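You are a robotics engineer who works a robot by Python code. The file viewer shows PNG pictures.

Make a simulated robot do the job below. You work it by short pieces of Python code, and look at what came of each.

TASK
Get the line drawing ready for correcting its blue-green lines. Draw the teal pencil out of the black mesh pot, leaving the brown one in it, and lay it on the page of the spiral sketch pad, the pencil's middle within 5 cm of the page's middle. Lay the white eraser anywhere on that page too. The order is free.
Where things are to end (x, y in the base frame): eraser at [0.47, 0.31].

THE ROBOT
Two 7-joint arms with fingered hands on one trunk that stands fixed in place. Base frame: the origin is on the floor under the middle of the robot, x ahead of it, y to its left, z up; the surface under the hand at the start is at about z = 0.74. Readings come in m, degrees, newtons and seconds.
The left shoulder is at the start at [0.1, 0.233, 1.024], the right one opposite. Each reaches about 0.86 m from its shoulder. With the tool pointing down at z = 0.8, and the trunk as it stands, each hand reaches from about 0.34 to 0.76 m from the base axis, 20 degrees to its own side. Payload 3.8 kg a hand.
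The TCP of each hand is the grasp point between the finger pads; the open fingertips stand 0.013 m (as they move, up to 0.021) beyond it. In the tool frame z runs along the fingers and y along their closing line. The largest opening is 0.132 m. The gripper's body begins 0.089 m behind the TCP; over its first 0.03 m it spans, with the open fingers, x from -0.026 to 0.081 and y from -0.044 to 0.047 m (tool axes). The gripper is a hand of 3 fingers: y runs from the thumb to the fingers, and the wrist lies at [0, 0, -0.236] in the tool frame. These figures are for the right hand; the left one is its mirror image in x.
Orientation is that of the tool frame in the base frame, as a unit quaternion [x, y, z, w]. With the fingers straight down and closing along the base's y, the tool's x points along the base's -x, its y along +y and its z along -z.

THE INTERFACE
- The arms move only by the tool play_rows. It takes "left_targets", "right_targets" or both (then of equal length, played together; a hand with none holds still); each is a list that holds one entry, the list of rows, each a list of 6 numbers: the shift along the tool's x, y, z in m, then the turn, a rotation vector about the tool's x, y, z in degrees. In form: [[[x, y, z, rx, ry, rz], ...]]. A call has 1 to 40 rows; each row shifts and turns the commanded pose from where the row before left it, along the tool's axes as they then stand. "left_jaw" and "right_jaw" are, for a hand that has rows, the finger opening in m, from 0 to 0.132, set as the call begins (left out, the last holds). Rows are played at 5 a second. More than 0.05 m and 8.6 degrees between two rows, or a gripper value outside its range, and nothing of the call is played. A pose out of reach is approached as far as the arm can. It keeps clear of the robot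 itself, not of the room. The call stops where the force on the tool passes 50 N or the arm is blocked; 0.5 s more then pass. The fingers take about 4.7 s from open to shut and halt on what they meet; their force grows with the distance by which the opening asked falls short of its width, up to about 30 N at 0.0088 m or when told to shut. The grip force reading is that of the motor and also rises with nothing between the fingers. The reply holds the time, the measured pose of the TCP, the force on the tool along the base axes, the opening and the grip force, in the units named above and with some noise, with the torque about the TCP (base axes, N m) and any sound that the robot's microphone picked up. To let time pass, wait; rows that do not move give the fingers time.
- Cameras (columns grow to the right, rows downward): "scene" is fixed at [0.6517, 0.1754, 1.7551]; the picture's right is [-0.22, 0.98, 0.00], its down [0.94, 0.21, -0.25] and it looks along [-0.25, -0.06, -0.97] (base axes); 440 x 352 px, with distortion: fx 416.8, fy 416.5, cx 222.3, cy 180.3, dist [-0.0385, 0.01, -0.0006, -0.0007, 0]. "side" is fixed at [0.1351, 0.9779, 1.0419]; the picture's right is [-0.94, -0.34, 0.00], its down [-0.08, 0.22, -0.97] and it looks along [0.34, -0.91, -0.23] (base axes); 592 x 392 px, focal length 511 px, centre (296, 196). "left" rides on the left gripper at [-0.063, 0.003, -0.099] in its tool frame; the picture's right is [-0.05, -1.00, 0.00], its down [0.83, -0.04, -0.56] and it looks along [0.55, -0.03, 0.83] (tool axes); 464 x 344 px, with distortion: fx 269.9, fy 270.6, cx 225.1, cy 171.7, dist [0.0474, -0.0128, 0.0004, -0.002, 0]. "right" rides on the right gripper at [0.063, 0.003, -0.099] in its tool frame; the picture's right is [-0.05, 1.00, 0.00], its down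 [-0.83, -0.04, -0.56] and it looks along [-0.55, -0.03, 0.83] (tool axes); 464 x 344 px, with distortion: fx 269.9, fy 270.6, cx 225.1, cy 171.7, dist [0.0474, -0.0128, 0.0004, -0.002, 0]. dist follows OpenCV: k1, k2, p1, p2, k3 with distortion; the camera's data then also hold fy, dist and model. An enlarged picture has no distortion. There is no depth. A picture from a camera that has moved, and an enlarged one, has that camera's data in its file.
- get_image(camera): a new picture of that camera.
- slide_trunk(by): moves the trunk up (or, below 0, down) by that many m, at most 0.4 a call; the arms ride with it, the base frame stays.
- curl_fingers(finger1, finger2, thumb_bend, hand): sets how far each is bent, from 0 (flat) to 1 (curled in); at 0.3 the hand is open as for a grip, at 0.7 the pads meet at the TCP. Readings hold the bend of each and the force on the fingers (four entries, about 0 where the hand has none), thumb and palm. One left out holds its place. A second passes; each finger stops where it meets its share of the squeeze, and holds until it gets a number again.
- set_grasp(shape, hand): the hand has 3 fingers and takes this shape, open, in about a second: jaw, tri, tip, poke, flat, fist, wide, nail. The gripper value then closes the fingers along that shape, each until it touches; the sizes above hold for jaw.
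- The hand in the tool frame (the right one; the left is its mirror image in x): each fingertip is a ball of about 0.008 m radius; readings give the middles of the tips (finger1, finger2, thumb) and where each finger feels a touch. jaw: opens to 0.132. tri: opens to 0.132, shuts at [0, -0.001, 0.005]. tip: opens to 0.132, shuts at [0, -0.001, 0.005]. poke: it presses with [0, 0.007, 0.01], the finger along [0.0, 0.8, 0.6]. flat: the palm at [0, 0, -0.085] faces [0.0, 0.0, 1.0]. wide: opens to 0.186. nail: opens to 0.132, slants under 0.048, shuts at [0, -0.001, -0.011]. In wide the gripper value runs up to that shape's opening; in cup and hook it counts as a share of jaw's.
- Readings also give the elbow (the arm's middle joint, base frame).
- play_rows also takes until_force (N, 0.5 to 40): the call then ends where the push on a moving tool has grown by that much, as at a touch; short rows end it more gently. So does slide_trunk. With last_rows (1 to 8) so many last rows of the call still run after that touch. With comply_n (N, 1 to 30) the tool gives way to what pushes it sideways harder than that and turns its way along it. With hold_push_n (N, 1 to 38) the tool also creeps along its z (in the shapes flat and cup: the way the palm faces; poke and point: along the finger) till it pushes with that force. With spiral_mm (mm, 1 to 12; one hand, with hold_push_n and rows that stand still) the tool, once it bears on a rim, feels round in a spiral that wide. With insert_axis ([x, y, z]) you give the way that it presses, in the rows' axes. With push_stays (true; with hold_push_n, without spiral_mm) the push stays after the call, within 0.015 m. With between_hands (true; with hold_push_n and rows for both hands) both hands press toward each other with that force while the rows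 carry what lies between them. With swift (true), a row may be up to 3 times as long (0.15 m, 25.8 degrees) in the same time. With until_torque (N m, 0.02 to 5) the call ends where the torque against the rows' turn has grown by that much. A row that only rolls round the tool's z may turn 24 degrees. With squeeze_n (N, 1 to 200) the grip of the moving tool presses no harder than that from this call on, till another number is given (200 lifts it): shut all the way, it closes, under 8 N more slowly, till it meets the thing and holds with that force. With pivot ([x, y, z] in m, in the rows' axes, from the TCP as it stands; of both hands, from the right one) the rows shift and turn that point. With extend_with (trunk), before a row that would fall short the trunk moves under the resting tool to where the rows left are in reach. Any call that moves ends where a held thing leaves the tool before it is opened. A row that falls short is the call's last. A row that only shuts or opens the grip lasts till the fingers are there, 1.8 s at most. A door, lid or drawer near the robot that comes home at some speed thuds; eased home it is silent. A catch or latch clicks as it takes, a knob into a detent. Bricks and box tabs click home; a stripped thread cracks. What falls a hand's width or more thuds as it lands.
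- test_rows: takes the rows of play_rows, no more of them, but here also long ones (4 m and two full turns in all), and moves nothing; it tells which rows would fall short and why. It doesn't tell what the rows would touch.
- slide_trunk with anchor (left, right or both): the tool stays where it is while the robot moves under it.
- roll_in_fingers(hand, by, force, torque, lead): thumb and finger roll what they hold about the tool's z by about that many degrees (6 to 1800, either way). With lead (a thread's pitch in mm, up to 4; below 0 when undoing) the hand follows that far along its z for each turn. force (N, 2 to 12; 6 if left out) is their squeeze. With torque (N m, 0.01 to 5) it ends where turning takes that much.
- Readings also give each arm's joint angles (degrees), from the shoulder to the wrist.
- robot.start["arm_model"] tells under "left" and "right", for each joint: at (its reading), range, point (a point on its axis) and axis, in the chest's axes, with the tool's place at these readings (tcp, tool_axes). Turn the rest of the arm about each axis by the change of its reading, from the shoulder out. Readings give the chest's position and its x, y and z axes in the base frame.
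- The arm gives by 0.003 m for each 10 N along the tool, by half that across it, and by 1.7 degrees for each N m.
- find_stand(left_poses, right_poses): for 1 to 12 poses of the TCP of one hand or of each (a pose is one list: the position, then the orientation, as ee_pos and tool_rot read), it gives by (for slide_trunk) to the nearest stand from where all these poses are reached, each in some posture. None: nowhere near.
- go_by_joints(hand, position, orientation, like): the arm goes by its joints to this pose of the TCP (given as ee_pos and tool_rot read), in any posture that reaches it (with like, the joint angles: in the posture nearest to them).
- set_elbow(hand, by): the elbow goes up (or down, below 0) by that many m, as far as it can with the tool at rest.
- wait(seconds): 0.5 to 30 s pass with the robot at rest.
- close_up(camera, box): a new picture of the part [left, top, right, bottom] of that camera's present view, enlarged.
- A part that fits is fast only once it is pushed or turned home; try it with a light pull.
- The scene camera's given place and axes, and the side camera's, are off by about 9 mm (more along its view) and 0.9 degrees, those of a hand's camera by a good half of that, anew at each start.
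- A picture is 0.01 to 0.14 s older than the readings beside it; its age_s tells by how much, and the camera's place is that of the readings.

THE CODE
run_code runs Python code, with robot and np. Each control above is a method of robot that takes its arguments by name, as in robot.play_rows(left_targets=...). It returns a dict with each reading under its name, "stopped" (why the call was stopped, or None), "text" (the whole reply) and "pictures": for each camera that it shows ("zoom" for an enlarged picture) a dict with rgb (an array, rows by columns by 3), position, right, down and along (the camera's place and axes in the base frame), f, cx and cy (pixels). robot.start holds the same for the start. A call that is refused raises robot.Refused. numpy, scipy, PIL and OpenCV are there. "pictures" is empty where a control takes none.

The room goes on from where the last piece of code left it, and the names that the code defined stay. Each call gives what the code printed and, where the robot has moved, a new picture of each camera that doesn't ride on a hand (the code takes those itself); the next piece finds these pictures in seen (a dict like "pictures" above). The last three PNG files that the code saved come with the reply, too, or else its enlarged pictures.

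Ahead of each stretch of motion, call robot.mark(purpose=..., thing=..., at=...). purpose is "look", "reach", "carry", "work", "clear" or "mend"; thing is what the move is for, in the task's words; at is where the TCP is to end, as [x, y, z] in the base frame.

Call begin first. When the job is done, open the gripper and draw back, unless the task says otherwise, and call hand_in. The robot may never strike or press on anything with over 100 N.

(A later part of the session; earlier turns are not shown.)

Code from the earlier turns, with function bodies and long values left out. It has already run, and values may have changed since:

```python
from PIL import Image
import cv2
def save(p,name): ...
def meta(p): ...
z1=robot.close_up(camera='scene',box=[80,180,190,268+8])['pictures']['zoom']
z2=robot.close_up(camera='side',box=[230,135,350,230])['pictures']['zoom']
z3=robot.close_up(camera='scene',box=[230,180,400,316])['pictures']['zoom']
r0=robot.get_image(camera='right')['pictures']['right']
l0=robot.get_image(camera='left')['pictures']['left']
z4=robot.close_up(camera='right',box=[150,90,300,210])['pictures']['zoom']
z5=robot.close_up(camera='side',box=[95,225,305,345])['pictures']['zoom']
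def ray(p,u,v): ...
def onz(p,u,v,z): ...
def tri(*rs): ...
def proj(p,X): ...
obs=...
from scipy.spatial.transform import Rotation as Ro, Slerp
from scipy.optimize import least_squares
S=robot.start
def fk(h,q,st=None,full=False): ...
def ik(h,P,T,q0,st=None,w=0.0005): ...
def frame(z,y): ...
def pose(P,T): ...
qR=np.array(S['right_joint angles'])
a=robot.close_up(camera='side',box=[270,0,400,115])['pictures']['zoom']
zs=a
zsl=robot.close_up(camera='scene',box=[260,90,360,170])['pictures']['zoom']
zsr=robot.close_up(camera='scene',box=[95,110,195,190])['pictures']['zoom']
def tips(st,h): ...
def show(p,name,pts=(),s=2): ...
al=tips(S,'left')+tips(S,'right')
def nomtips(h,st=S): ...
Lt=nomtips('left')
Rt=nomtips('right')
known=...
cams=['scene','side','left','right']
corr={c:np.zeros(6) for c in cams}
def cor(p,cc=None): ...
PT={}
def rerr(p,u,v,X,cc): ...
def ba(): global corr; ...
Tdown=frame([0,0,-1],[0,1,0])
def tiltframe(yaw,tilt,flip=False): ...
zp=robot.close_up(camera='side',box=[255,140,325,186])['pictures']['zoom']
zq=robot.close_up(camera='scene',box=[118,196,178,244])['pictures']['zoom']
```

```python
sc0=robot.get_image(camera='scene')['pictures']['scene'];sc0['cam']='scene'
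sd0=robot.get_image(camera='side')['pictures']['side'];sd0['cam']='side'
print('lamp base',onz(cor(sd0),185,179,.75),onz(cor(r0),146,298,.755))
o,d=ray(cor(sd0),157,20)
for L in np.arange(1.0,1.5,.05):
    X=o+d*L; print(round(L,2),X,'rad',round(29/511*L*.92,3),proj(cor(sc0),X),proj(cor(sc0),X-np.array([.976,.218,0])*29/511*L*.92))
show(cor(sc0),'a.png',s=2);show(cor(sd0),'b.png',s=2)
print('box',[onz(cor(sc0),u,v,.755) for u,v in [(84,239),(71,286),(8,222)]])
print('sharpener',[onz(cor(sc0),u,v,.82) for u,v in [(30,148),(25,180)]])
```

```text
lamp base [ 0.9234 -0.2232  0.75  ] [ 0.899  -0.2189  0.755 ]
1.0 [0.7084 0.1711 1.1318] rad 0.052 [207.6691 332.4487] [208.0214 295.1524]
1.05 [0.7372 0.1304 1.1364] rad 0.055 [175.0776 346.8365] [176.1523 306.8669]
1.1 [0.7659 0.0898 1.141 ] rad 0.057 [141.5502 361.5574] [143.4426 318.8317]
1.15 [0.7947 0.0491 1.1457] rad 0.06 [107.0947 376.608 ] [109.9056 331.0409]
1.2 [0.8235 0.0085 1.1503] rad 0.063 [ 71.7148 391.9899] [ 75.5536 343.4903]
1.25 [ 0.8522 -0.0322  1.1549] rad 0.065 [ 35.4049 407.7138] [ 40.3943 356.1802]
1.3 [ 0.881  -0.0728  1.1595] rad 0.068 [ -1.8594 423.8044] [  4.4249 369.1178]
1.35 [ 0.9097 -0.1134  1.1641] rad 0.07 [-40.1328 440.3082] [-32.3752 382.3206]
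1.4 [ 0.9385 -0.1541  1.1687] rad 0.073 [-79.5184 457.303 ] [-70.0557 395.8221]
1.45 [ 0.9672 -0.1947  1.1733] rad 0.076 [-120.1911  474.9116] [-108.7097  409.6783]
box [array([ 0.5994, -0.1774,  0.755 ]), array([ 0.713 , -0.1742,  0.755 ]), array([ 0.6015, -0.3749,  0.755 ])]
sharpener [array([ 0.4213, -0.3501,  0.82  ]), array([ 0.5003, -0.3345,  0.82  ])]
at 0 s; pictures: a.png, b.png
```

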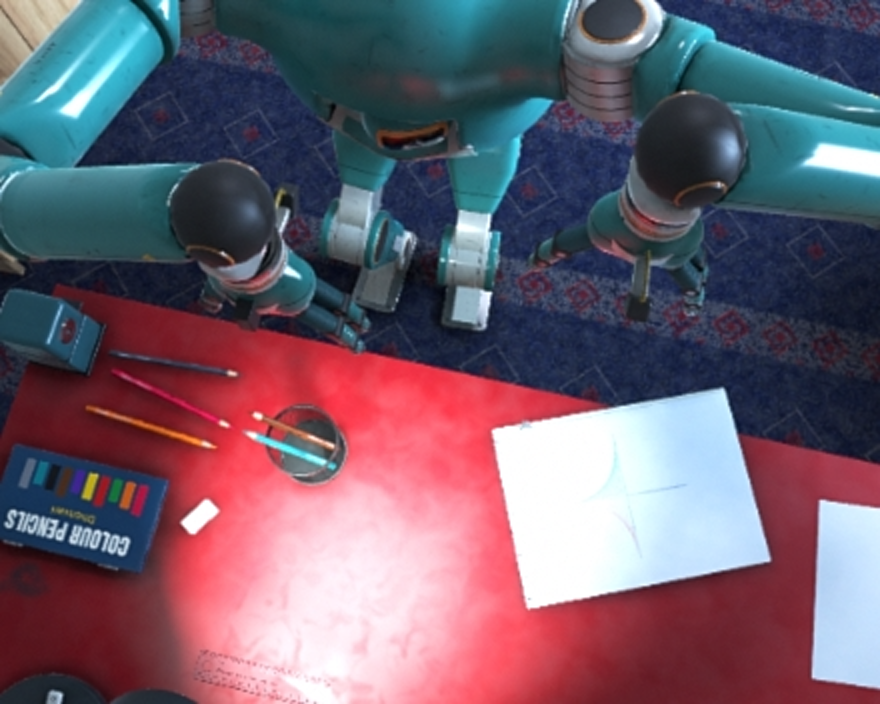

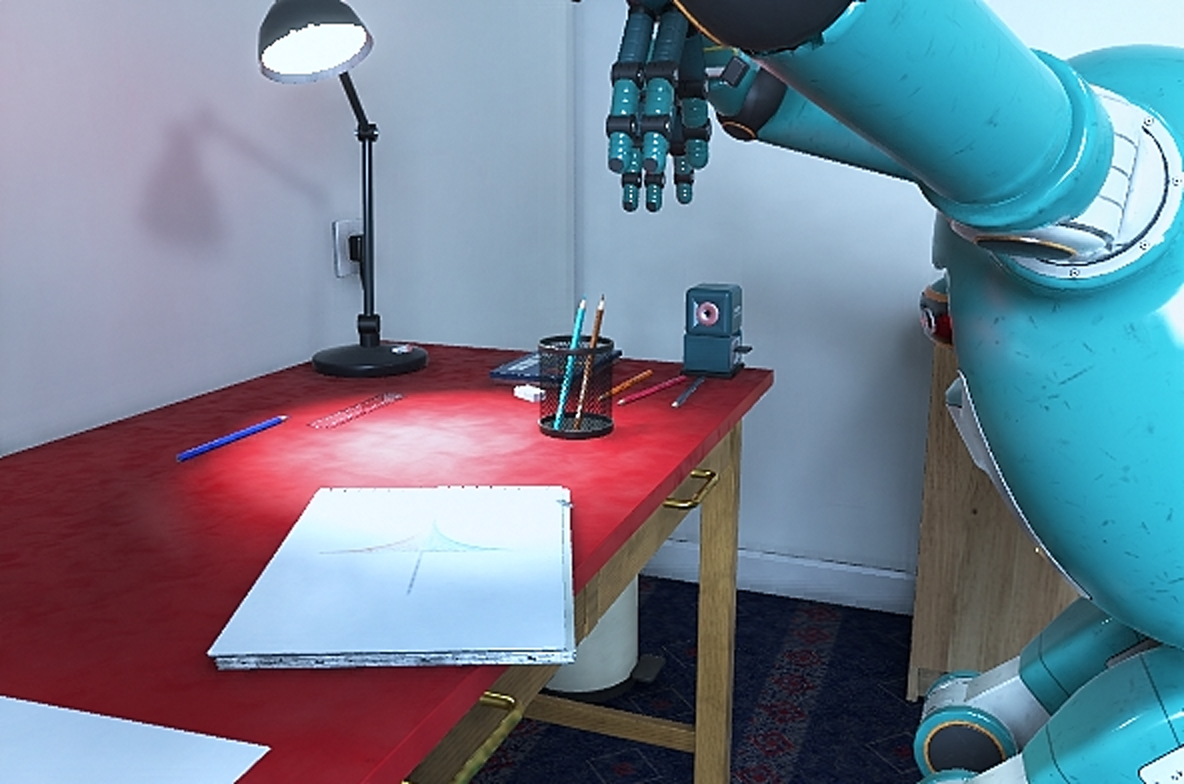

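```python
from scipy.interpolate import BSpline
def cur(st,h): return np.array(st[h+'_ee_pos']),Ro.from_quat(st[h+'_tool_rot']).as_matrix()
def path(ctrl,T0,T1,n,rot=(0,1),ease=True):
    ctrl=np.array(ctrl,float);k=min(2,len(ctrl)-1)
    kn=np.r_[[0]*k,np.linspace(0,1,len(ctrl)-k+1),[1]*k]
    D=BSpline(kn,ctrl,k)(np.linspace(0,1,500));L=np.r_[0,np.cumsum(np.linalg.norm(np.diff(D,axis=0),axis=1)+1e-9)];L/=L[-1]
    u=np.linspace(0,1,n+1)
    s=(0.7*(3*u**2-2*u**3)+0.3*u) if ease else u
    P=np.c_[[np.interp(s,L,D[:,i]) for i in range(3)]].T
    w=np.clip((s-rot[0])/(rot[1]-rot[0]),0,1)
    rv=Ro.from_matrix(T0.T@T1).as_rotvec()
    return [(p,T0@Ro.from_rotvec(rv*x).as_matrix()) for p,x in zip(P,w)]
def rows(ps):
    return [[list(map(float,np.r_[T0.T@(P1-P0),np.degrees(Ro.from_matrix(T0.T@T1).as_rotvec())])) for (P0,T0),(P1,T1) in zip(ps[:-1],ps[1:])]]
def brief(st,h):
    print(h,'t',st['time_s'],'stopped',st['stopped'],{k:st[h+'_'+k] for k in ('ee_pos','tool_rot','contact_force','width','grip_force','finger forces','fingertips','joint angles','elbow')})
tipT=PT['teal_tip'].copy(); ax=tipT-PT['teal_bot']; ax[0]=0; ax/=np.linalg.norm(ax); nn=np.array([0,ax[2],-ax[1]]); ex=np.array([1.,0,0])
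TP=frame(-nn,ex); print(ax,nn)
pre=tipT+ex*.006+ax*.008+nn*.045
P0,T0=cur(S,'left'); pl=path([P0,[.53,.17,1.01],pre],T0,TP,24)
P0,T0=cur(S,'right'); TE=tiltframe(-33.5,4); waitR=np.array([.59,-.26,.91])
pr=path([P0,[.48,-.19,.985],waitR],T0,TE,18); pr+=[pr[-1]]*6
print(pre,robot.test_rows(left_targets=rows(pl),right_targets=rows(pr))['text'])
```

```text
[ 0.     -0.538   0.8429] [0.     0.8429 0.538 ]
[ 0.5456 -0.0366  0.9128] every row is in reach
left fingertips at the last pose, as now bent (base frame): [[0.62, -0.048, 0.92], [0.62, -0.035, 0.9], [0.471, -0.04, 0.911]]
right fingertips at the last pose, as now bent (base frame): [[0.621, -0.192, 0.905], [0.641, -0.205, 0.906], [0.548, -0.322, 0.907]]
at 0 s; pictures: scene, side
```

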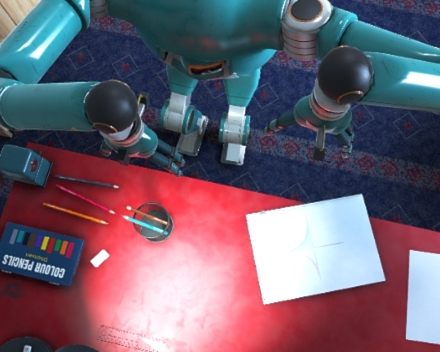

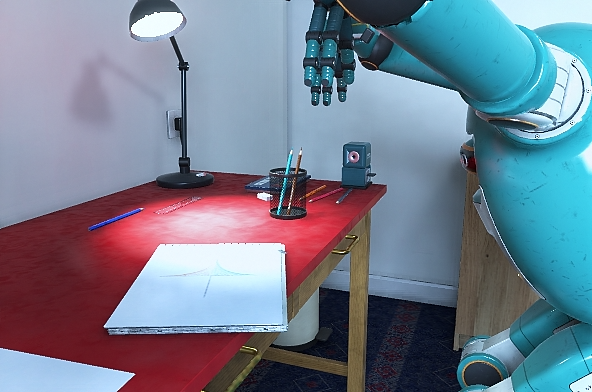

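```python
robot.mark(purpose='reach',thing='teal pencil',at=list(map(float,pre)))
st=robot.play_rows(left_targets=rows(pl),right_targets=rows(pr),left_jaw=0.014,right_jaw=0.038)
cmdL=pl[-1];cmdR=pr[-1]
brief(st,'left');brief(st,'right');print(st['chest position'],list(st['pictures']))
def zoomat(cam,X,w):
    base=robot.get_image(camera=cam)['pictures'][cam];base['cam']=cam
    u,v=proj(cor(base),X);H,W=base['rgb'].shape[:2];h=w*H/W
    u=np.clip(u,w/2,W-w/2);v=np.clip(v,h/2,H-h/2)
    p=robot.close_up(camera=cam,box=[int(u-w/2),int(v-h/2),int(u+w/2),int(v+h/2)])['pictures']['zoom'];p['cam']=cam;return p
l1=robot.get_image(camera='left')['pictures']['left'];l1['cam']='left'
pts=tips(st,'left')+[PT['teal_tip'],PT['brown_tip']]
show(cor(l1),'a.png',pts+[PT[k] for k in ('pink','orange','dark','er1','er2','er3','er4')])
s1=zoomat('scene',pre,74);show(cor(s1),'b.png',pts)
d1=zoomat('side',tipT,100);show(cor(d1),'c.png',pts)
```

```text
left t 5.2 stopped None {'ee_pos': [0.5444, -0.0366, 0.913], 'tool_rot': [0.622, 0.621, -0.338, 0.338], 'contact_force': [-0.8, 0.3, -0.1], 'width': 0.0142, 'grip_force': 0.1, 'finger forces': [0.0, 0.1, 0.1, 0.0, 0.0, 0.0], 'fingertips': [[-0.012, 0.0152, 0.0042], [0.0119, 0.0154, 0.0055], [-0.0003, -0.0163, 0.004]], 'joint angles': [94.8, 53.8, -43.6, 97.3, -70.7, 59.0, -124.3], 'elbow': [0.375, 0.3913, 0.9504]}
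right t 5.2 stopped None {'ee_pos': [0.5896, -0.2594, 0.909], 'tool_rot': [0.287, 0.957, -0.011, 0.033], 'contact_force': [-0.4, 0.4, 0.9], 'width': 0.0374, 'grip_force': 0.1, 'finger forces': [0.0, 0.1, 0.0, 0.0, 0.0, 0.1], 'fingertips': [[0.0118, 0.0264, 0.0057], [-0.0119, 0.027, 0.0044], [0.0, -0.0282, 0.0042]], 'joint angles': [124.2, 71.9, -75.0, 86.6, 98.4, -97.4, -13.3], 'elbow': [0.3448, -0.4347, 1.0981]}
[0.054, 0.0004, 1.0155] []
at 5 s; pictures: scene, side, a.png, b.png, c.png
```

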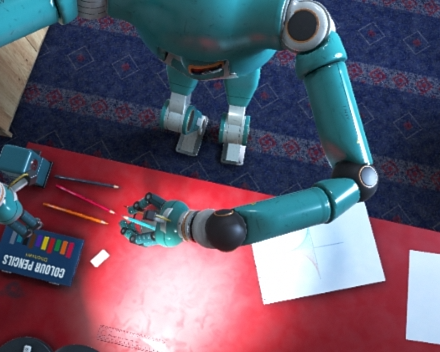

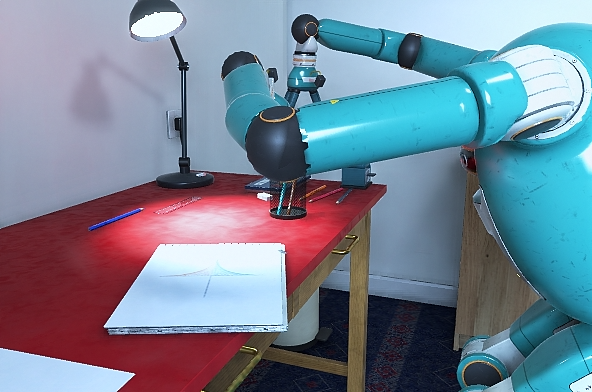

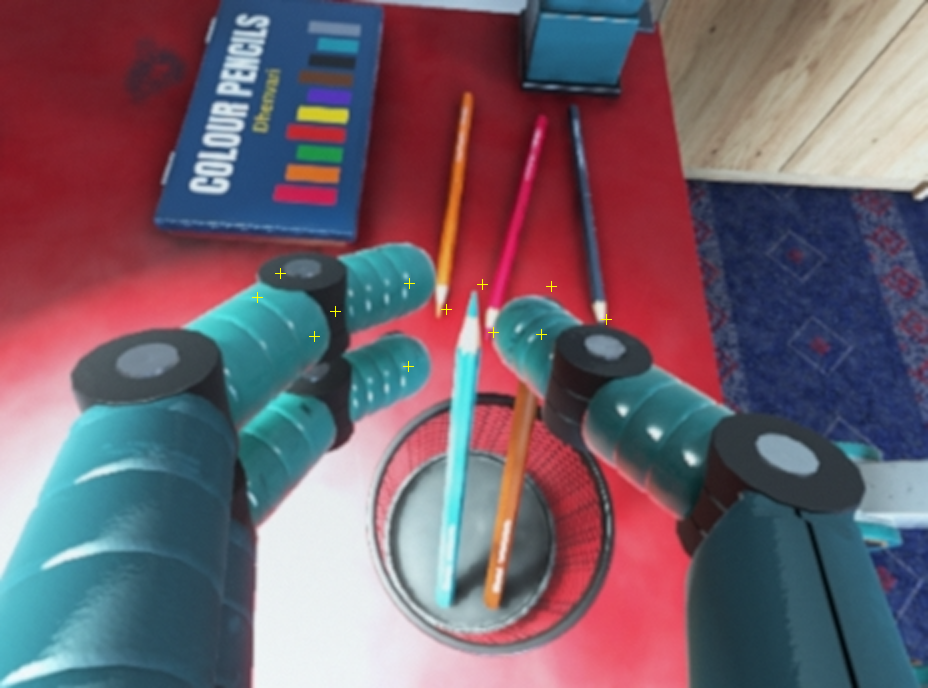

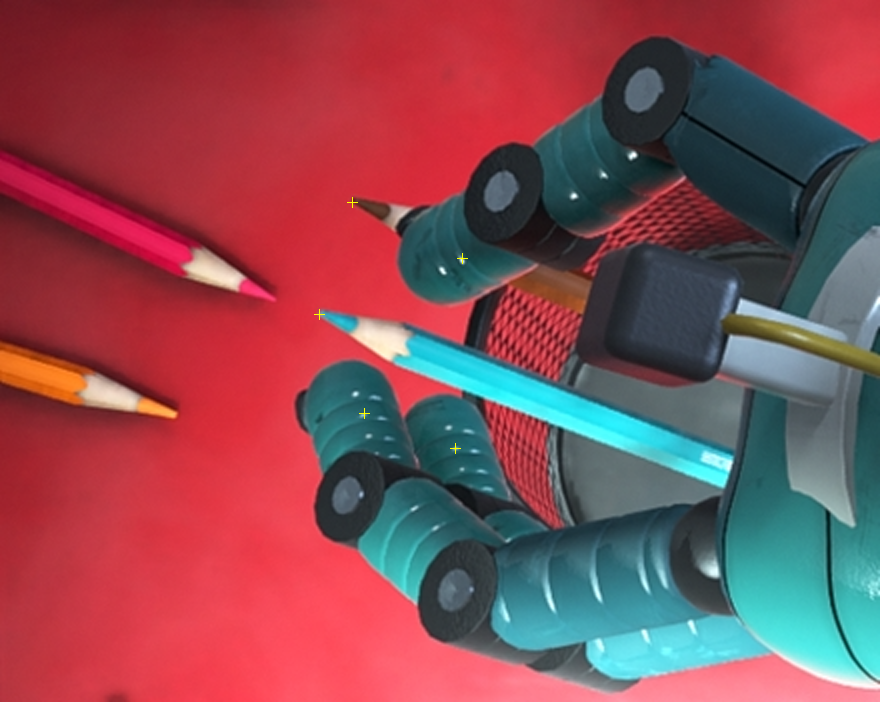

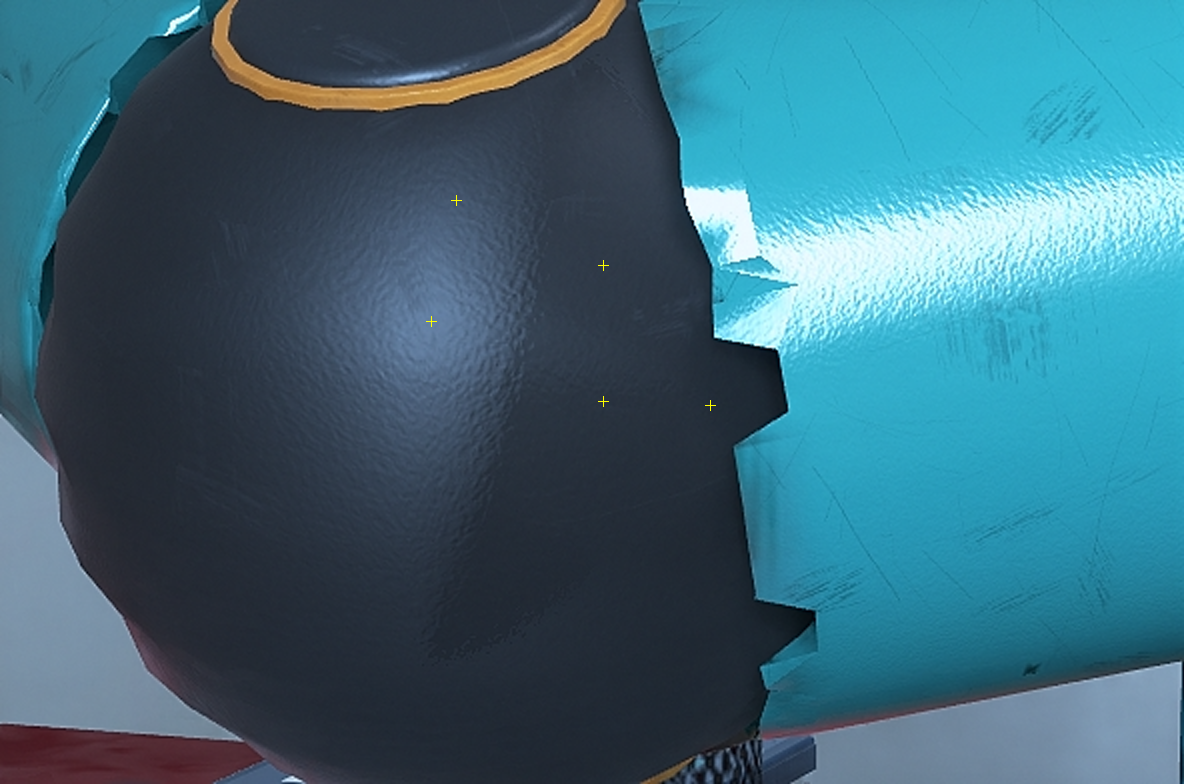

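```python
st1=st
def tipsn(st,h):
    P,R=cur(st,h);w=st[h+'_width']/2;s=1 if h=='right' else -1
    return [P+R@np.array(t) for t in ([.012*s,w+.008,.005],[-.012*s,w+.008,.005],[0,-w-.009,.004])]
t1=tipsn(st1,'left')
known+=[(s1,174,201,t1[0]),(s1,222.5,217,t1[1]),(s1,222,128.5,t1[2]),(l1,201,138,t1[0]),(l1,200,181,t1[1]),(l1,265.5,165,t1[2])]
obs['teal_tip']+=[(l1,236.7,145),(s1,159.5,156.5)];obs['brown_tip']+=[(s1,176,100.5)]
obs['orange']+=[(l1,218.8,158.7),(s1,89,207)];obs['pink']+=[(s1,138,149.5)]
obs['teal_bot']+=[(l1,221.7,301)];obs['brown_bot']=[(z2,288,332),(z4,342,71),(l1,245.8,301)]
ba()
def showb(p,name,st,h,pts=(),s=2):
    p=cor(p);show(p,name,pts,s);im=np.array(Image.open(name))
    for X,r in zip(tipsn(st,h),(.0078,.0078,.0086)):
        d=X-p['position'];d/=np.linalg.norm(d);u=np.cross(d,[1,0,0.]);u/=np.linalg.norm(u);v=np.cross(d,u)
        for a in np.linspace(0,2*np.pi,36):
            q=(proj(p,X+r*(u*np.cos(a)+v*np.sin(a)))+.5)*s-.5
            cv2.circle(im,(int(round(q[0])),int(round(q[1]))),1,(255,255,0),-1)
    Image.fromarray(im).save(name)
lz1=zoomat('left',st['left_ee_pos'],200)
showb(lz1,'a.png',st,'left',[PT[k] for k in('teal_tip','pink','orange')]);showb(s1,'b.png',st,'left',[PT['teal_tip']])
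P,R=cur(st,'left')
def intool(p,u,v,x):
    o,d=ray(cor(p),u,v);o=R.T@(o-P);d=R.T@d;return o+d*(x-o[0])/d[0]
for nme,a,b in [('thDIP',(251,96),(301.5,173)),('thPIP',(322,45),(393,227)),('fDIP',(173.5,247),(151,133.5)),('fPIP',(227.5,295),(75,179.5))]:
    print(nme,R.T@(tri(ray(cor(s1),*a),ray(cor(l1),*b))[0]-P),intool(s1,*a,-.011 if nme[0]=='t' else -.022))
print('nail',intool(s1,198,115,0),intool(s1,208,103,0))
```

```text
scene [ 0.0037 -0.0065 -0.0077] [ 0.2576  0.0654 -0.1986]
side [ 0.0019  0.0042 -0.0082] [-0.0864 -0.7635 -0.2172]
left [-0.0022  0.0008 -0.0087] [ 1.0054 -0.2078 -0.6919]
right [-0.0002 -0.0018  0.0106] [-0.1309  0.0593  0.2465]
teal_tip [ 0.5405 -0.0673  0.8825] [0.0001, 0.0002, 0.0004, 0.0003, 0.0002]
brown_tip [ 0.5194 -0.0674  0.8826] [0.0003, 0.0003, 0.0004, 0.0001]
teal_bot [0.5411 0.0201 0.7473] [0.0013, 0.0008, 0.0006, 0.0004]
brown_bot [0.5184 0.0191 0.7478] [0.0004, 0.0003, 0.0006]
pink [ 0.5229 -0.1156  0.7438] [0.0002, 0.0002, 0.0004, 0.0002]
orange [ 0.5509 -0.1283  0.7448] [0.0002, 0.0008, 0.0001, 0.0006, 0.0002]
dark [ 0.4556 -0.127   0.7438] [0.0007, 0.0004, 0.0006]
pad1 [0.4595 0.1982 0.7507] [0.0009, 0.0009]
pad2 [0.3443 0.4711 0.749 ] [0.001, 0.0002, 0.001]
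pad3 [0.5371 0.5538 0.7501] [0.0001, 0.0001]
pad4 [0.6536 0.2811 0.7506] [0.0001, 0.0001]
er1 [ 0.6136 -0.1209  0.7513] [0.0004, 0.0004]
er2 [ 0.6237 -0.1052  0.7508] [0.0008, 0.0008]
er3 [ 0.6588 -0.1277  0.7508] [0.0005, 0.0005]
er4 [ 0.6477 -0.1436  0.7521] [0.0006, 0.0006]
[1.0, 1.3, 2.1, 1.2, 3.0, 0.8, 0.2, 0.3, 0.8, 0.1, 0.9, 0.7, 1.1, 1.5, 0.5, 0.9, 0.9]
thDIP [-0.0096 -0.0262 -0.015 ] [-0.011  -0.0254 -0.0158]
thPIP [-0.0137 -0.0448 -0.0468] [-0.011  -0.0456 -0.0424]
fDIP [-0.0215  0.0318 -0.0118] [-0.022   0.0313 -0.0116]
fPIP [-0.0223  0.0444 -0.0444] [-0.022   0.044  -0.0428]
nail [ 0.     -0.0189  0.0194] [ 0.     -0.0236  0.0162]
at 5 s; pictures: a.png, b.png
```

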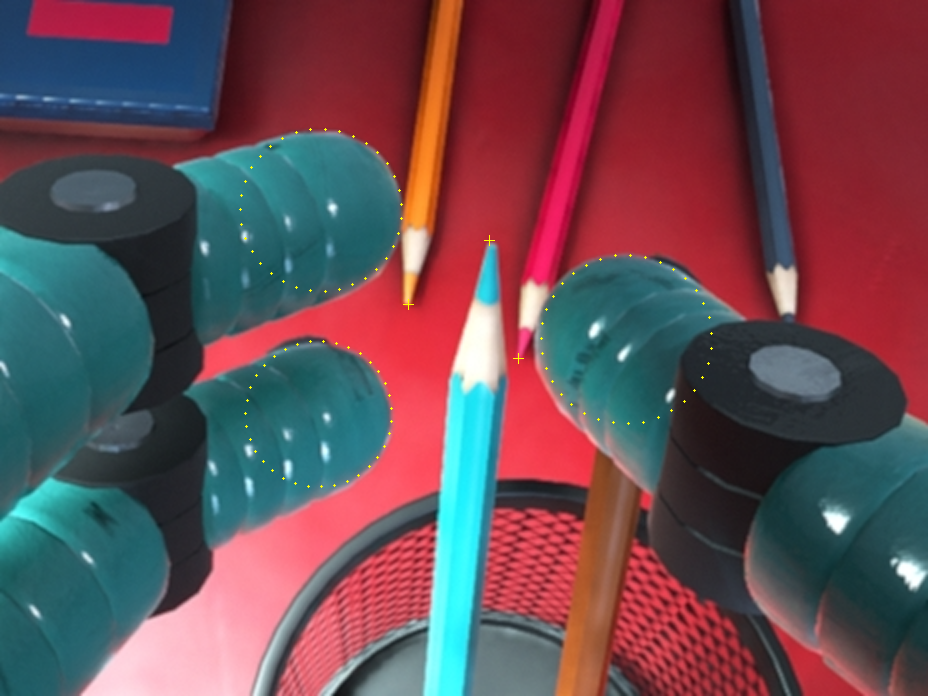

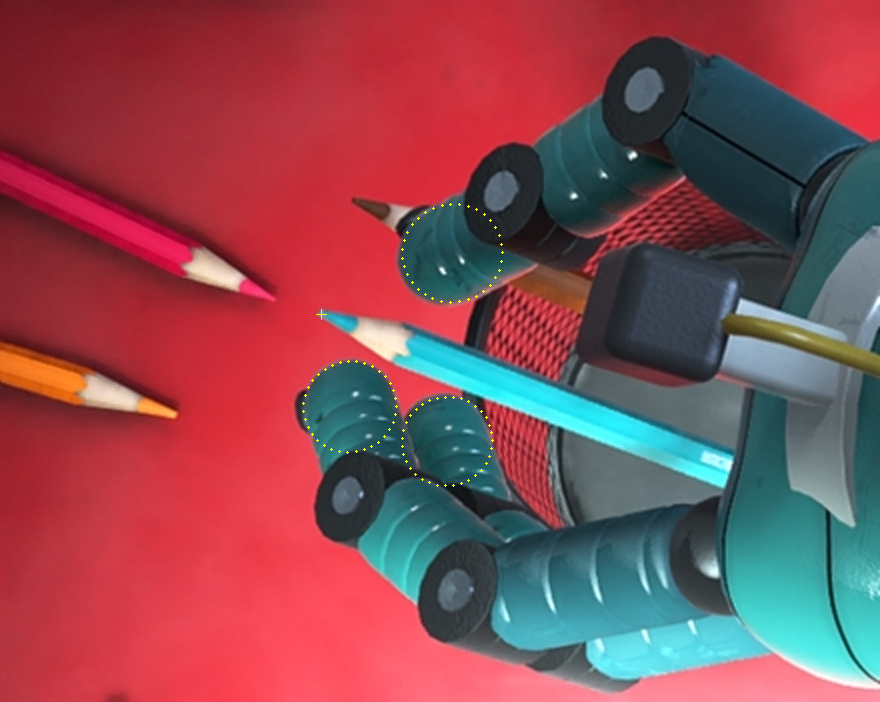

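```python
rimC=tri(ray(cor(z1),279,146),ray(cor(z2),287,150),ray(cor(l1),245,261))[0];print(rimC)
print([np.linalg.norm((onz(cor(zq),u/2,v/2,.837)-rimC)[:2]) for u,v in [(500,88),(219,360),(753,340),(480,613),(300,170),(290,530)]])
tipT=PT['teal_tip'].copy(); ax=tipT-PT['teal_bot']; print(np.linalg.norm(ax));ax/=np.linalg.norm(ax); nn=np.cross(ax,[1,0,0]);nn/=np.linalg.norm(nn); ex=np.cross(nn,ax)
def TG(th):
    t=np.radians(th);return frame(-(ex*np.sin(t)+nn*np.cos(t)),ex*np.cos(t)-nn*np.sin(t))
def clear(P,T,w):
    out=[]
    for x,sg,b,d,r in [(.012,1,(w/2+.008,.005),(w/2+.0245,-.012),.0078),(0,-1,(-w/2-.009,.004),(-w/2-.019,-.0155),.0086)]:
        b=np.array([x,*b]);d=np.array([x,*d]);u=(b-d)/np.linalg.norm(b-d);bk=np.array([0,u[2],-u[1]])*sg
        sp=[(b+(d-b)*k,r) for k in np.linspace(0,1,6)]+[(d,.011)]+[(b+bk*(r+.0005)+u*k+[dx,0,0],.0007) for k in(-.004,0,.006) for dx in(-.004,0,.004)]
        cr=cb=1
        for c,rr in sp:
            X=P+T@c;cr=min(cr,np.hypot(np.linalg.norm((X-rimC)[:2])-.0395,X[2]-(rimC[2]-.0015))-.0018-rr)
            bd=PT['brown_tip']-PT['brown_bot'];bd/=np.linalg.norm(bd);cb=min(cb,np.linalg.norm(np.cross(X-PT['brown_tip'],bd))-.0036-rr)
        out+=[cr,cb]
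    return np.round(np.array(out)*1000,1)
for th in (35,42,46):
    T=TG(th)
    for s_ in (.029,.032):
        G=tipT-ax*s_-T[:,2]*.0035
        print(th,s_,G,clear(G,T,.014),clear(G,T,.007))
    p=path([cmdL[0],G-T[:,2]*.04,G],cmdL[1],T,12,rot=(0,.7))
    print(ik('left',G,T,np.array(st['left_joint angles']))[:2],robot.test_rows(left_targets=rows(p))['text'])
```

```text
[ 0.5297 -0.008   0.8376]
[np.float64(0.04183313547878057), np.float64(0.04362646076411181), np.float64(0.03873607016986126), np.float64(0.04008934524605705), np.float64(0.043511779474838294), np.float64(0.04156408599093904)]
0.16099862540508653
35 0.029 [ 0.5426 -0.0491  0.8597] [ 3.3 23.  16.6 -0.2] [ 1.7 19.7 15.3 -1.9]
35 0.032 [ 0.5426 -0.0475  0.8572] [ 0.9 23.  14.3 -0.2] [-1.  19.7 13.  -1.9]
(array([ 102.3963,   29.0931,  -43.5545,   46.7554,  -56.2574,   99.7165,
       -156.2393]), np.float64(1.2683107559861021e-06)) every row is in reach
left fingertips at the last pose, as now bent (base frame): [[0.552, -0.065, 0.86], [0.552, -0.052, 0.84], [0.527, -0.043, 0.86]]
42 0.029 [ 0.543  -0.0493  0.8596] [ 3.3 22.1 17.6  1.7] [ 1.7 18.9 16.1  0.6]
42 0.032 [ 0.543  -0.0477  0.8571] [ 1.  22.2 15.5  1.8] [-1.  19.  13.8  0.6]
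(array([ 109.2381,   20.1268,  -42.4542,   24.2262,  -59.4603,  112.1187,
       -165.9134]), np.float64(4.691316320498745e-06)) every row is in reach
left fingertips at the last pose, as now bent (base frame): [[0.551, -0.066, 0.86], [0.551, -0.053, 0.84], [0.529, -0.042, 0.861]]
46 0.029 [ 0.5431 -0.0495  0.8595] [ 3.4 21.6 18.2  2.9] [ 1.6 18.5 16.5  2. ]
46 0.032 [ 0.5431 -0.0479  0.857 ] [ 1.1 21.6 16.1  2.9] [-1.1 18.5 14.3  2. ]
(array([ 113.8093,   17.6403,  -57.667 ,   14.3295,  -46.5824,  115.    ,
       -172.    ]), np.float64(0.005017948740055614)) left hand would fall short: row 8 (row 8: joint 6, 7 at its end (1 is at the shoulder); short by 0.007 m and 6.0 degrees; the last pose is in reach with the trunk moved by -0.05 m; with extend_with the robot looks for a place from which the rows are in reach)
left fingertips at the last pose, as now bent (base frame): [[0.55, -0.067, 0.859], [0.55, -0.054, 0.839], [0.529, -0.041, 0.862]]
at 5 s; pictures: scene, side
```

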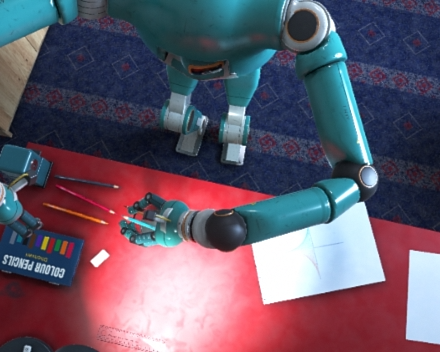

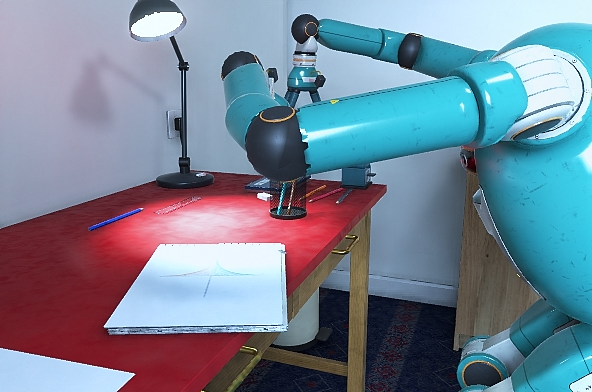

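```python
rimC=np.array([.5302,-.0103,.8374])
TG1=TG(41);G=tipT-ax*.028-TG1[:,2]*.0035
print(clear(G,TG1,.007))
near=G-TG1[:,2]*.016
p=path([cmdL[0],G-TG1[:,2]*.03+nn*.004,near],cmdL[1],TG1,11,rot=(0,.97))
pt=p+[(G,TG1),(G+ax*.02+nn*.004,TG1),(G+ax*.04+nn*.01,TG(38)),(G+ax*.12+nn*.03,TG(20))]
txt=robot.test_rows(left_targets=rows(pt))['text'];print(txt)
if txt.startswith('every'):
    robot.mark(purpose='reach',thing='teal pencil',at=list(map(float,G)))
    st=robot.play_rows(left_targets=rows(p));cmdL=p[-1];brief(st,'left');print(cmdL[0],Ro.from_matrix(cmdL[1]).as_quat(),st['chest position'])
    pts=[PT['teal_tip'],PT['brown_tip'],tipT-ax*.028]
    lz2=zoomat('left',st['left_ee_pos'],200);showb(lz2,'a.png',st,'left',pts)
    s2=zoomat('scene',G,74);showb(s2,'b.png',st,'left',pts)
    d2=zoomat('side',G,100);showb(d2,'c.png',st,'left',pts)
```

```text
[ 1.1 19.  17.3  0.2]
every row is in reach
left fingertips at the last pose, as now bent (base frame): [[0.555, -0.105, 0.982], [0.555, -0.092, 0.962], [0.526, -0.089, 0.978]]
left t 8.0 stopped None {'ee_pos': [0.552, -0.0417, 0.8678], 'tool_rot': [0.701, 0.462, -0.533, 0.101], 'contact_force': [0.1, -0.6, 0.2], 'width': 0.0142, 'grip_force': 0.1, 'finger forces': [0.0, 0.0, 0.1, 0.0, 0.0, 0.0], 'fingertips': [[-0.012, 0.0152, 0.0042], [0.0119, 0.0154, 0.0055], [-0.0003, -0.0163, 0.004]], 'joint angles': [113.4, 16.7, -34.0, 11.9, -70.0, 116.2, -171.5], 'elbow': [0.4156, 0.1672, 0.9901]}
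[ 0.5534 -0.0397  0.867 ] [ 0.7015  0.4624 -0.5332  0.0995] [0.0519, 0.0002, 1.0169]
at 8 s; pictures: scene, side, a.png, b.png, c.png
```

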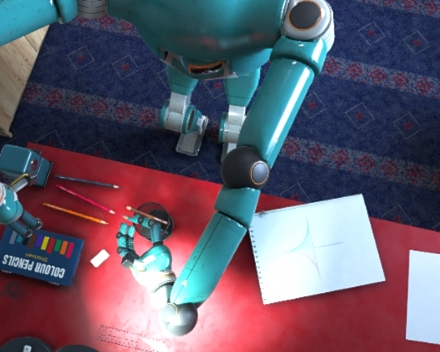

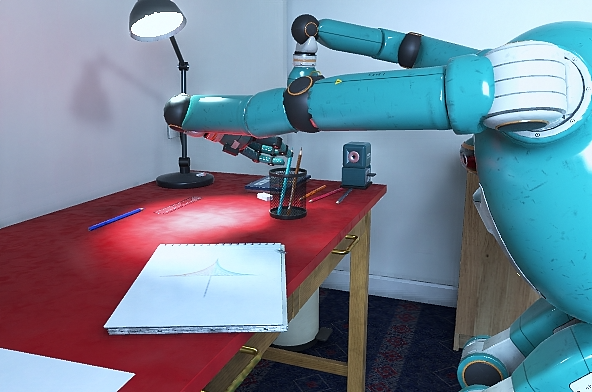

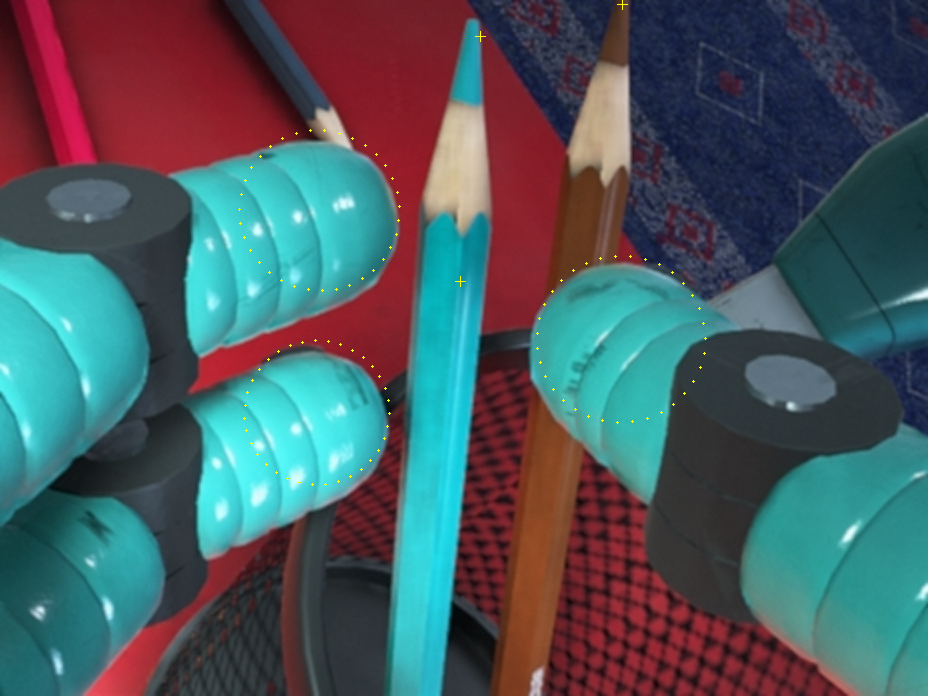

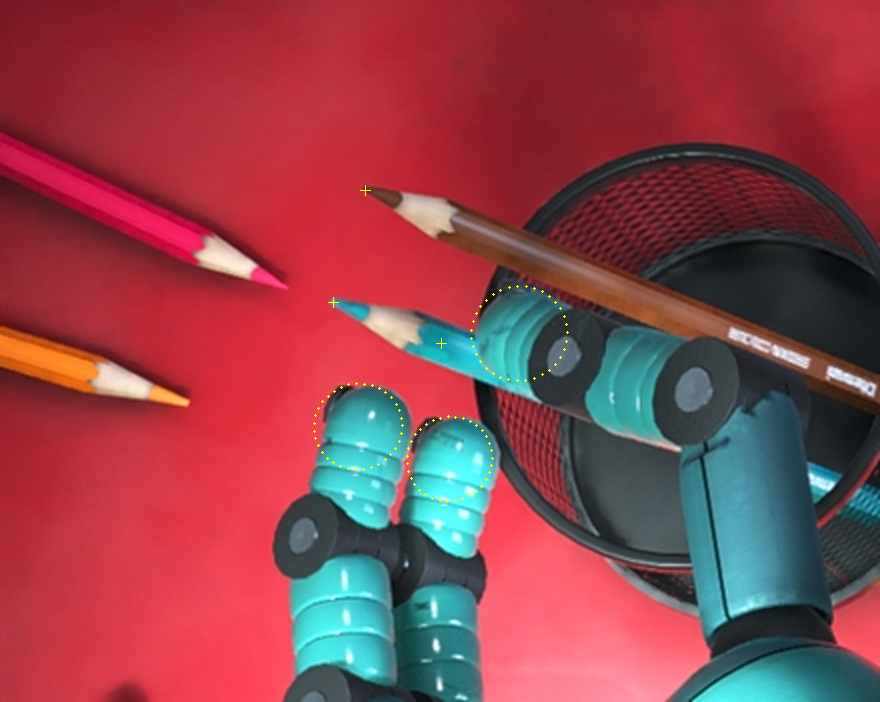

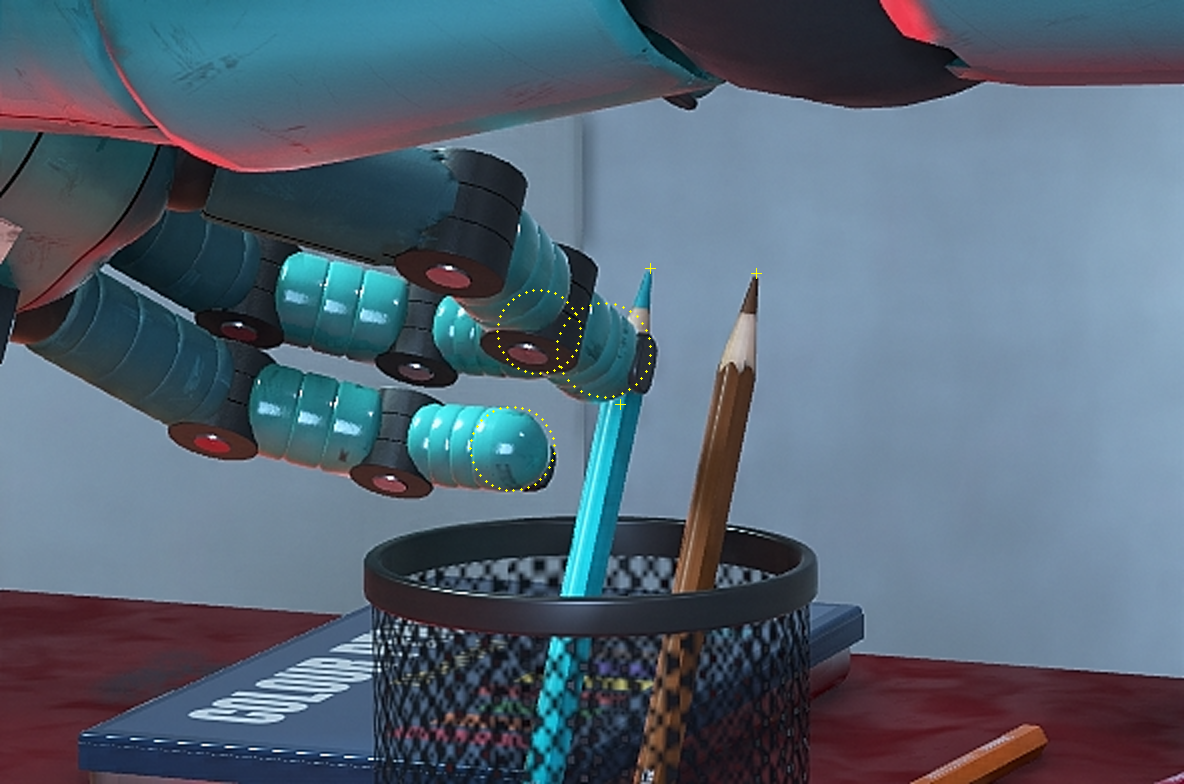

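```python
p=path([cmdL[0],cmdL[0]+TG1[:,2]*.015],TG1,TG1,4)
st=robot.play_rows(left_targets=rows(p));cmdL=p[-1];brief(st,'left');print(cmdL[0],G)
lz3=zoomat('left',st['left_ee_pos'],200);showb(lz3,'a.png',st,'left',pts)
s3=zoomat('scene',G,74);showb(s3,'b.png',st,'left',pts)
d3=zoomat('side',G,100);showb(d3,'c.png',st,'left',pts)
P,R=cur(st,'left');print(R.T@(tipT-P))
```

```text
left t 9.3 stopped None {'ee_pos': [0.5439, -0.0508, 0.863], 'tool_rot': [0.7, 0.463, -0.535, 0.1], 'contact_force': [-0.9, -0.1, -0.1], 'width': 0.0142, 'grip_force': 0.0, 'finger forces': [0.0, 0.1, 0.0, 0.1, 0.0, 0.1], 'fingertips': [[-0.012, 0.0152, 0.0042], [0.0119, 0.0154, 0.0055], [-0.0003, -0.0163, 0.004]], 'joint angles': [109.6, 22.8, -51.0, 27.8, -50.7, 108.4, -165.3], 'elbow': [0.4222, 0.2062, 0.9705]}
[ 0.5436 -0.0492  0.8609] [ 0.5429 -0.0499  0.8605]
[-0.0253 -0.0004  0.0047]
at 9 s; pictures: scene, side, a.png, b.png, c.png
```

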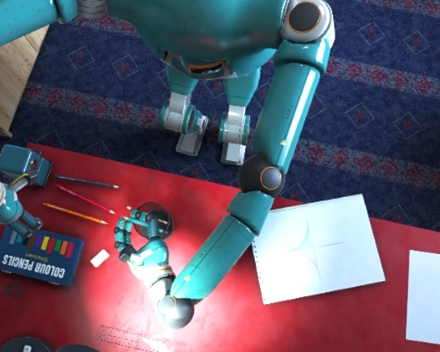

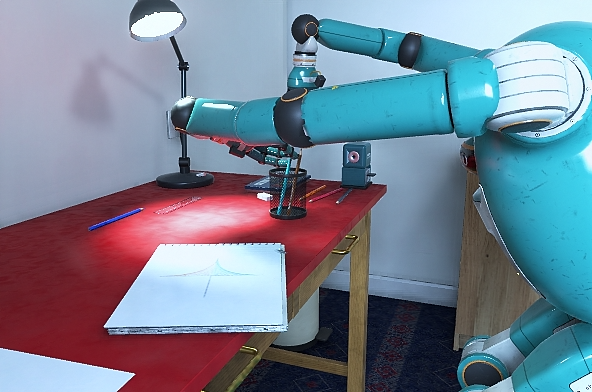

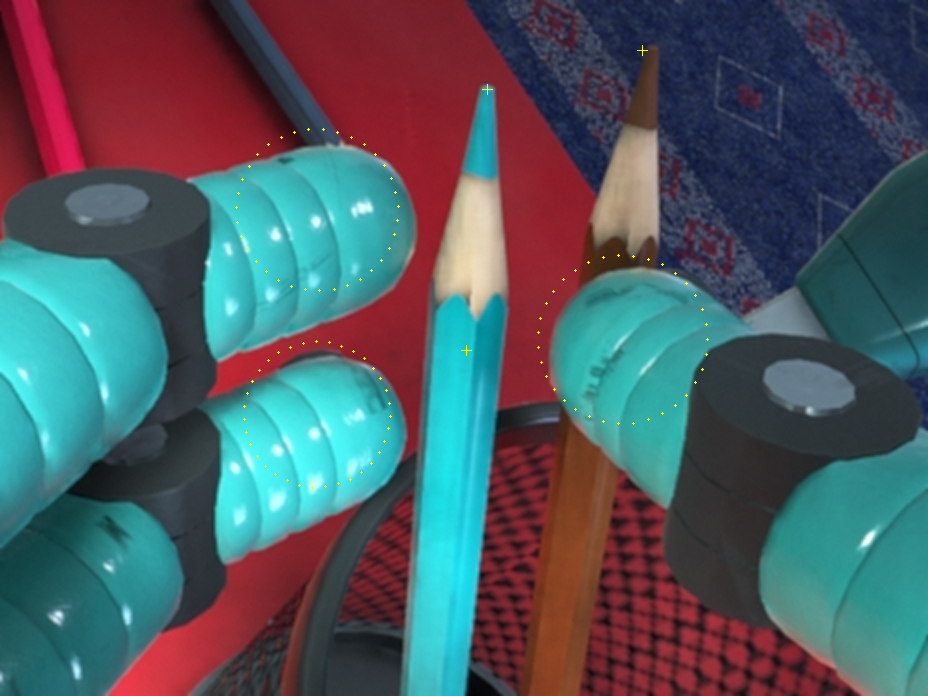

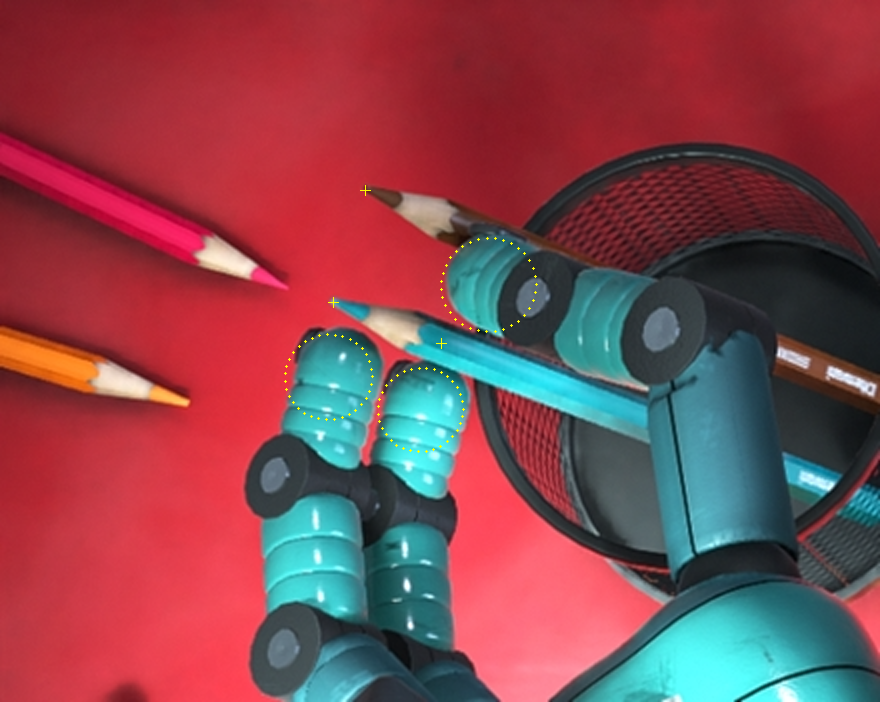

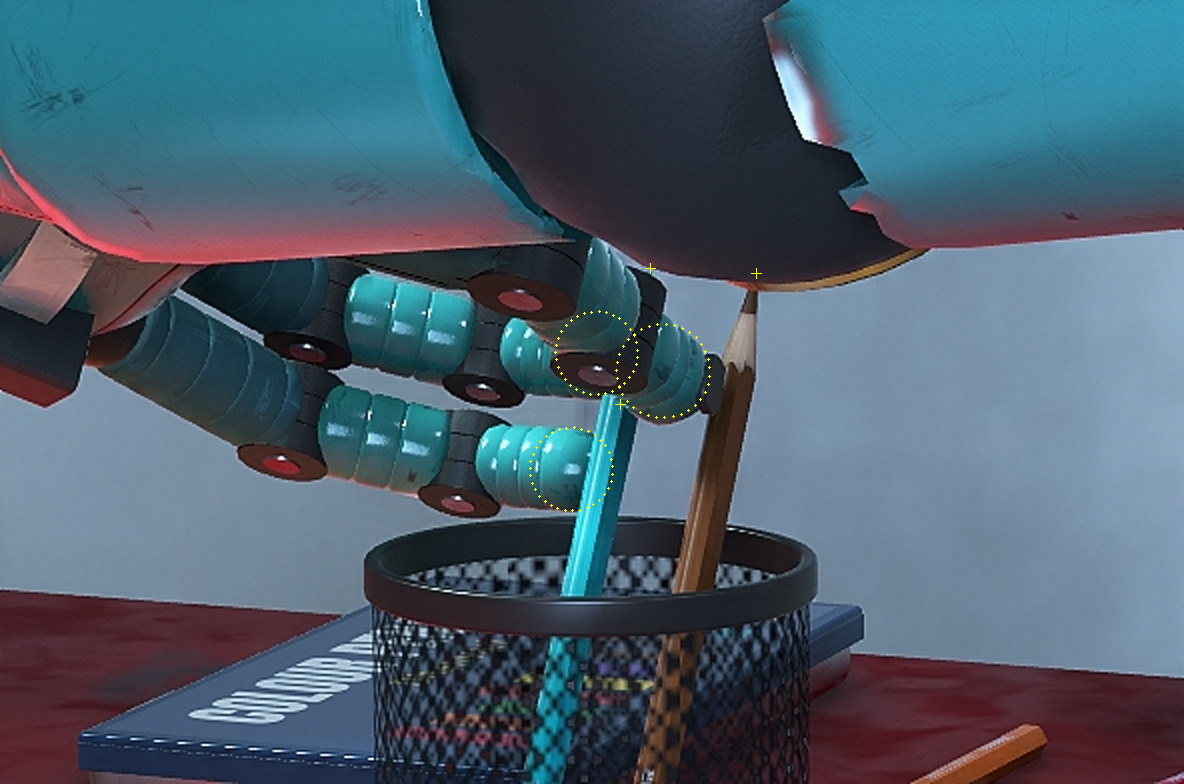

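```python
cs=[robot.get_image(camera='left') for _ in range(6)]
print([c['pictures']['left']['position'] for c in cs]);print([c.get('left_ee_pos') for c in cs])
for nme,a,b,c in [('f1',(167,185.5),None,(168,112.5)),('f2',(213.5,203),(287,234.5),(166,212)),('th',(247,141),(333,188),(318,176))]:
    rs=[ray(cor(s3),*a),ray(cor(lz3),*c)]+([ray(cor(d3),*b)] if b else [])
    X,e=tri(*rs);print(nme,X,e,'rel tip',TG1.T@(X-tipT),'rim',np.hypot(np.linalg.norm((X-rimC)[:2])-.0395,X[2]-(rimC[2]-.0015))-.0018-.0078)
```

```text
[array([ 0.6103, -0.0217,  0.9542]), array([ 0.6103, -0.0217,  0.9542]), array([ 0.6103, -0.0217,  0.9542]), array([ 0.6103, -0.0217,  0.9542]), array([ 0.6103, -0.0217,  0.9542]), array([ 0.6103, -0.0217,  0.9542])]
[None, None, None, None, None, None]
f1 [ 0.5506 -0.0676  0.8649] [0.0006, 0.0006] rel tip [0.0147 0.0141 0.0009] rim 0.026387066069481567
f2 [ 0.551  -0.0544  0.8456] [0.0003, 0.0003, 0.0002] rel tip [0.0381 0.0139 0.0002] rim 0.0037739497140787427
th [ 0.5281 -0.0432  0.8664] [0.0006, 0.0006, 0.0002] rel tip [ 0.0266 -0.017  -0.0004] rim 0.0215616641598968
at 9 s; pictures: none, as the robot has not moved
```

```python
r=[[.002,.001,.0005,0,0,0]]+[[0]*6]*3
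st=robot.play_rows(left_targets=[r],left_jaw=0.0,squeeze_n=8);cmdL=(cmdL[0]+TG1@np.array(r[0][:3]),TG1);brief(st,'left');print(st['text'])
lz4=zoomat('left',st['left_ee_pos'],200);show(cor(lz4),'a.png',pts)
s4=zoomat('scene',G+[0,.015,0],74);show(cor(s4),'b.png',pts)
d4=zoomat('side',G-[0,0,.04],130);show(cor(d4),'c.png',pts+[PT['teal_bot'],PT['brown_bot']])
```

```text
left t 10.6 stopped None {'ee_pos': [0.5422, -0.0499, 0.8596], 'tool_rot': [0.701, 0.462, -0.534, 0.101], 'contact_force': [-0.6, 0.4, 0.2], 'width': 0.0043, 'grip_force': 7.9, 'finger forces': [3.2, 3.2, 0.0, 0.0, 6.4, 0.0], 'fingertips': [[-0.0128, 0.0089, 0.0048], [0.0116, 0.0094, 0.0045], [0.0002, -0.01, 0.0026]], 'joint angles': [109.5, 22.6, -51.0, 27.5, -50.8, 108.4, -165.6], 'elbow': [0.4175, 0.2059, 0.9674]}
time_s: 10.6
left_ee_pos: [0.5422, -0.0499, 0.8596]
left_tool_rot: [0.701, 0.462, -0.534, 0.101]
left_contact_force: [-0.6, 0.4, 0.2]
left_mean force: [-0.13, 0.27, -0.11]
left_torque: [-0.01, 0.03, -0.01]
left_width: 0.0043
left_grip_force: 7.9
left_shape: jaw
left_bend: [0.69, 0.69, 0.69]
left_finger forces: [3.2, 3.2, 0.0, 0.0, 6.4, 0.0]
left_fingertips: [[-0.0128, 0.0089, 0.0048], [0.0116, 0.0094, 0.0045], [0.0002, -0.01, 0.0026]]
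left_touch: [[-0.0113, 0.0022, 0.0052], [0.0111, 0.0036, 0.0047], [0.0011, -0.0032, 0.0035]]
left_joint angles: [109.5, 22.6, -51.0, 27.5, -50.8, 108.4, -165.6]
left_elbow: [0.4175, 0.2059, 0.9674]
right_ee_pos: [0.5894, -0.2594, 0.9088]
right_tool_rot: [0.288, 0.957, -0.011, 0.033]
right_contact_force: [-0.4, 0.5, -0.1]
right_mean force: [0.25, -0.23, -0.3]
right_torque: [-0.01, 0.02, 0.01]
right_width: 0.0374
right_grip_force: 0.0
right_shape: jaw
right_bend: [0.59, 0.59, 0.58]
right_finger forces: [0.1, 0.1, 0.0, 0.0, 0.0, 0.1]
right_fingertips: [[0.0118, 0.0264, 0.0057], [-0.0119, 0.027, 0.0044], [0.0, -0.0282, 0.0042]]
right_joint angles: [123.8, 71.9, -75.1, 86.7, 98.3, -97.1, -13.3]
right_elbow: [0.3434, -0.4309, 1.1007]
left joints allow a turn about the tool's z of: [0.0, -350.0]
trunk travel left (down, up): [-0.317, 0.164]
chest position: [0.0518, 0.0003, 1.017]
chest axes: [[0.8533, 0.0, -0.5215], [0.0, 1.0, 0.0], [0.5215, 0.0, 0.8533]]
at 11 s; pictures: scene, side, a.png, b.png, c.png
```

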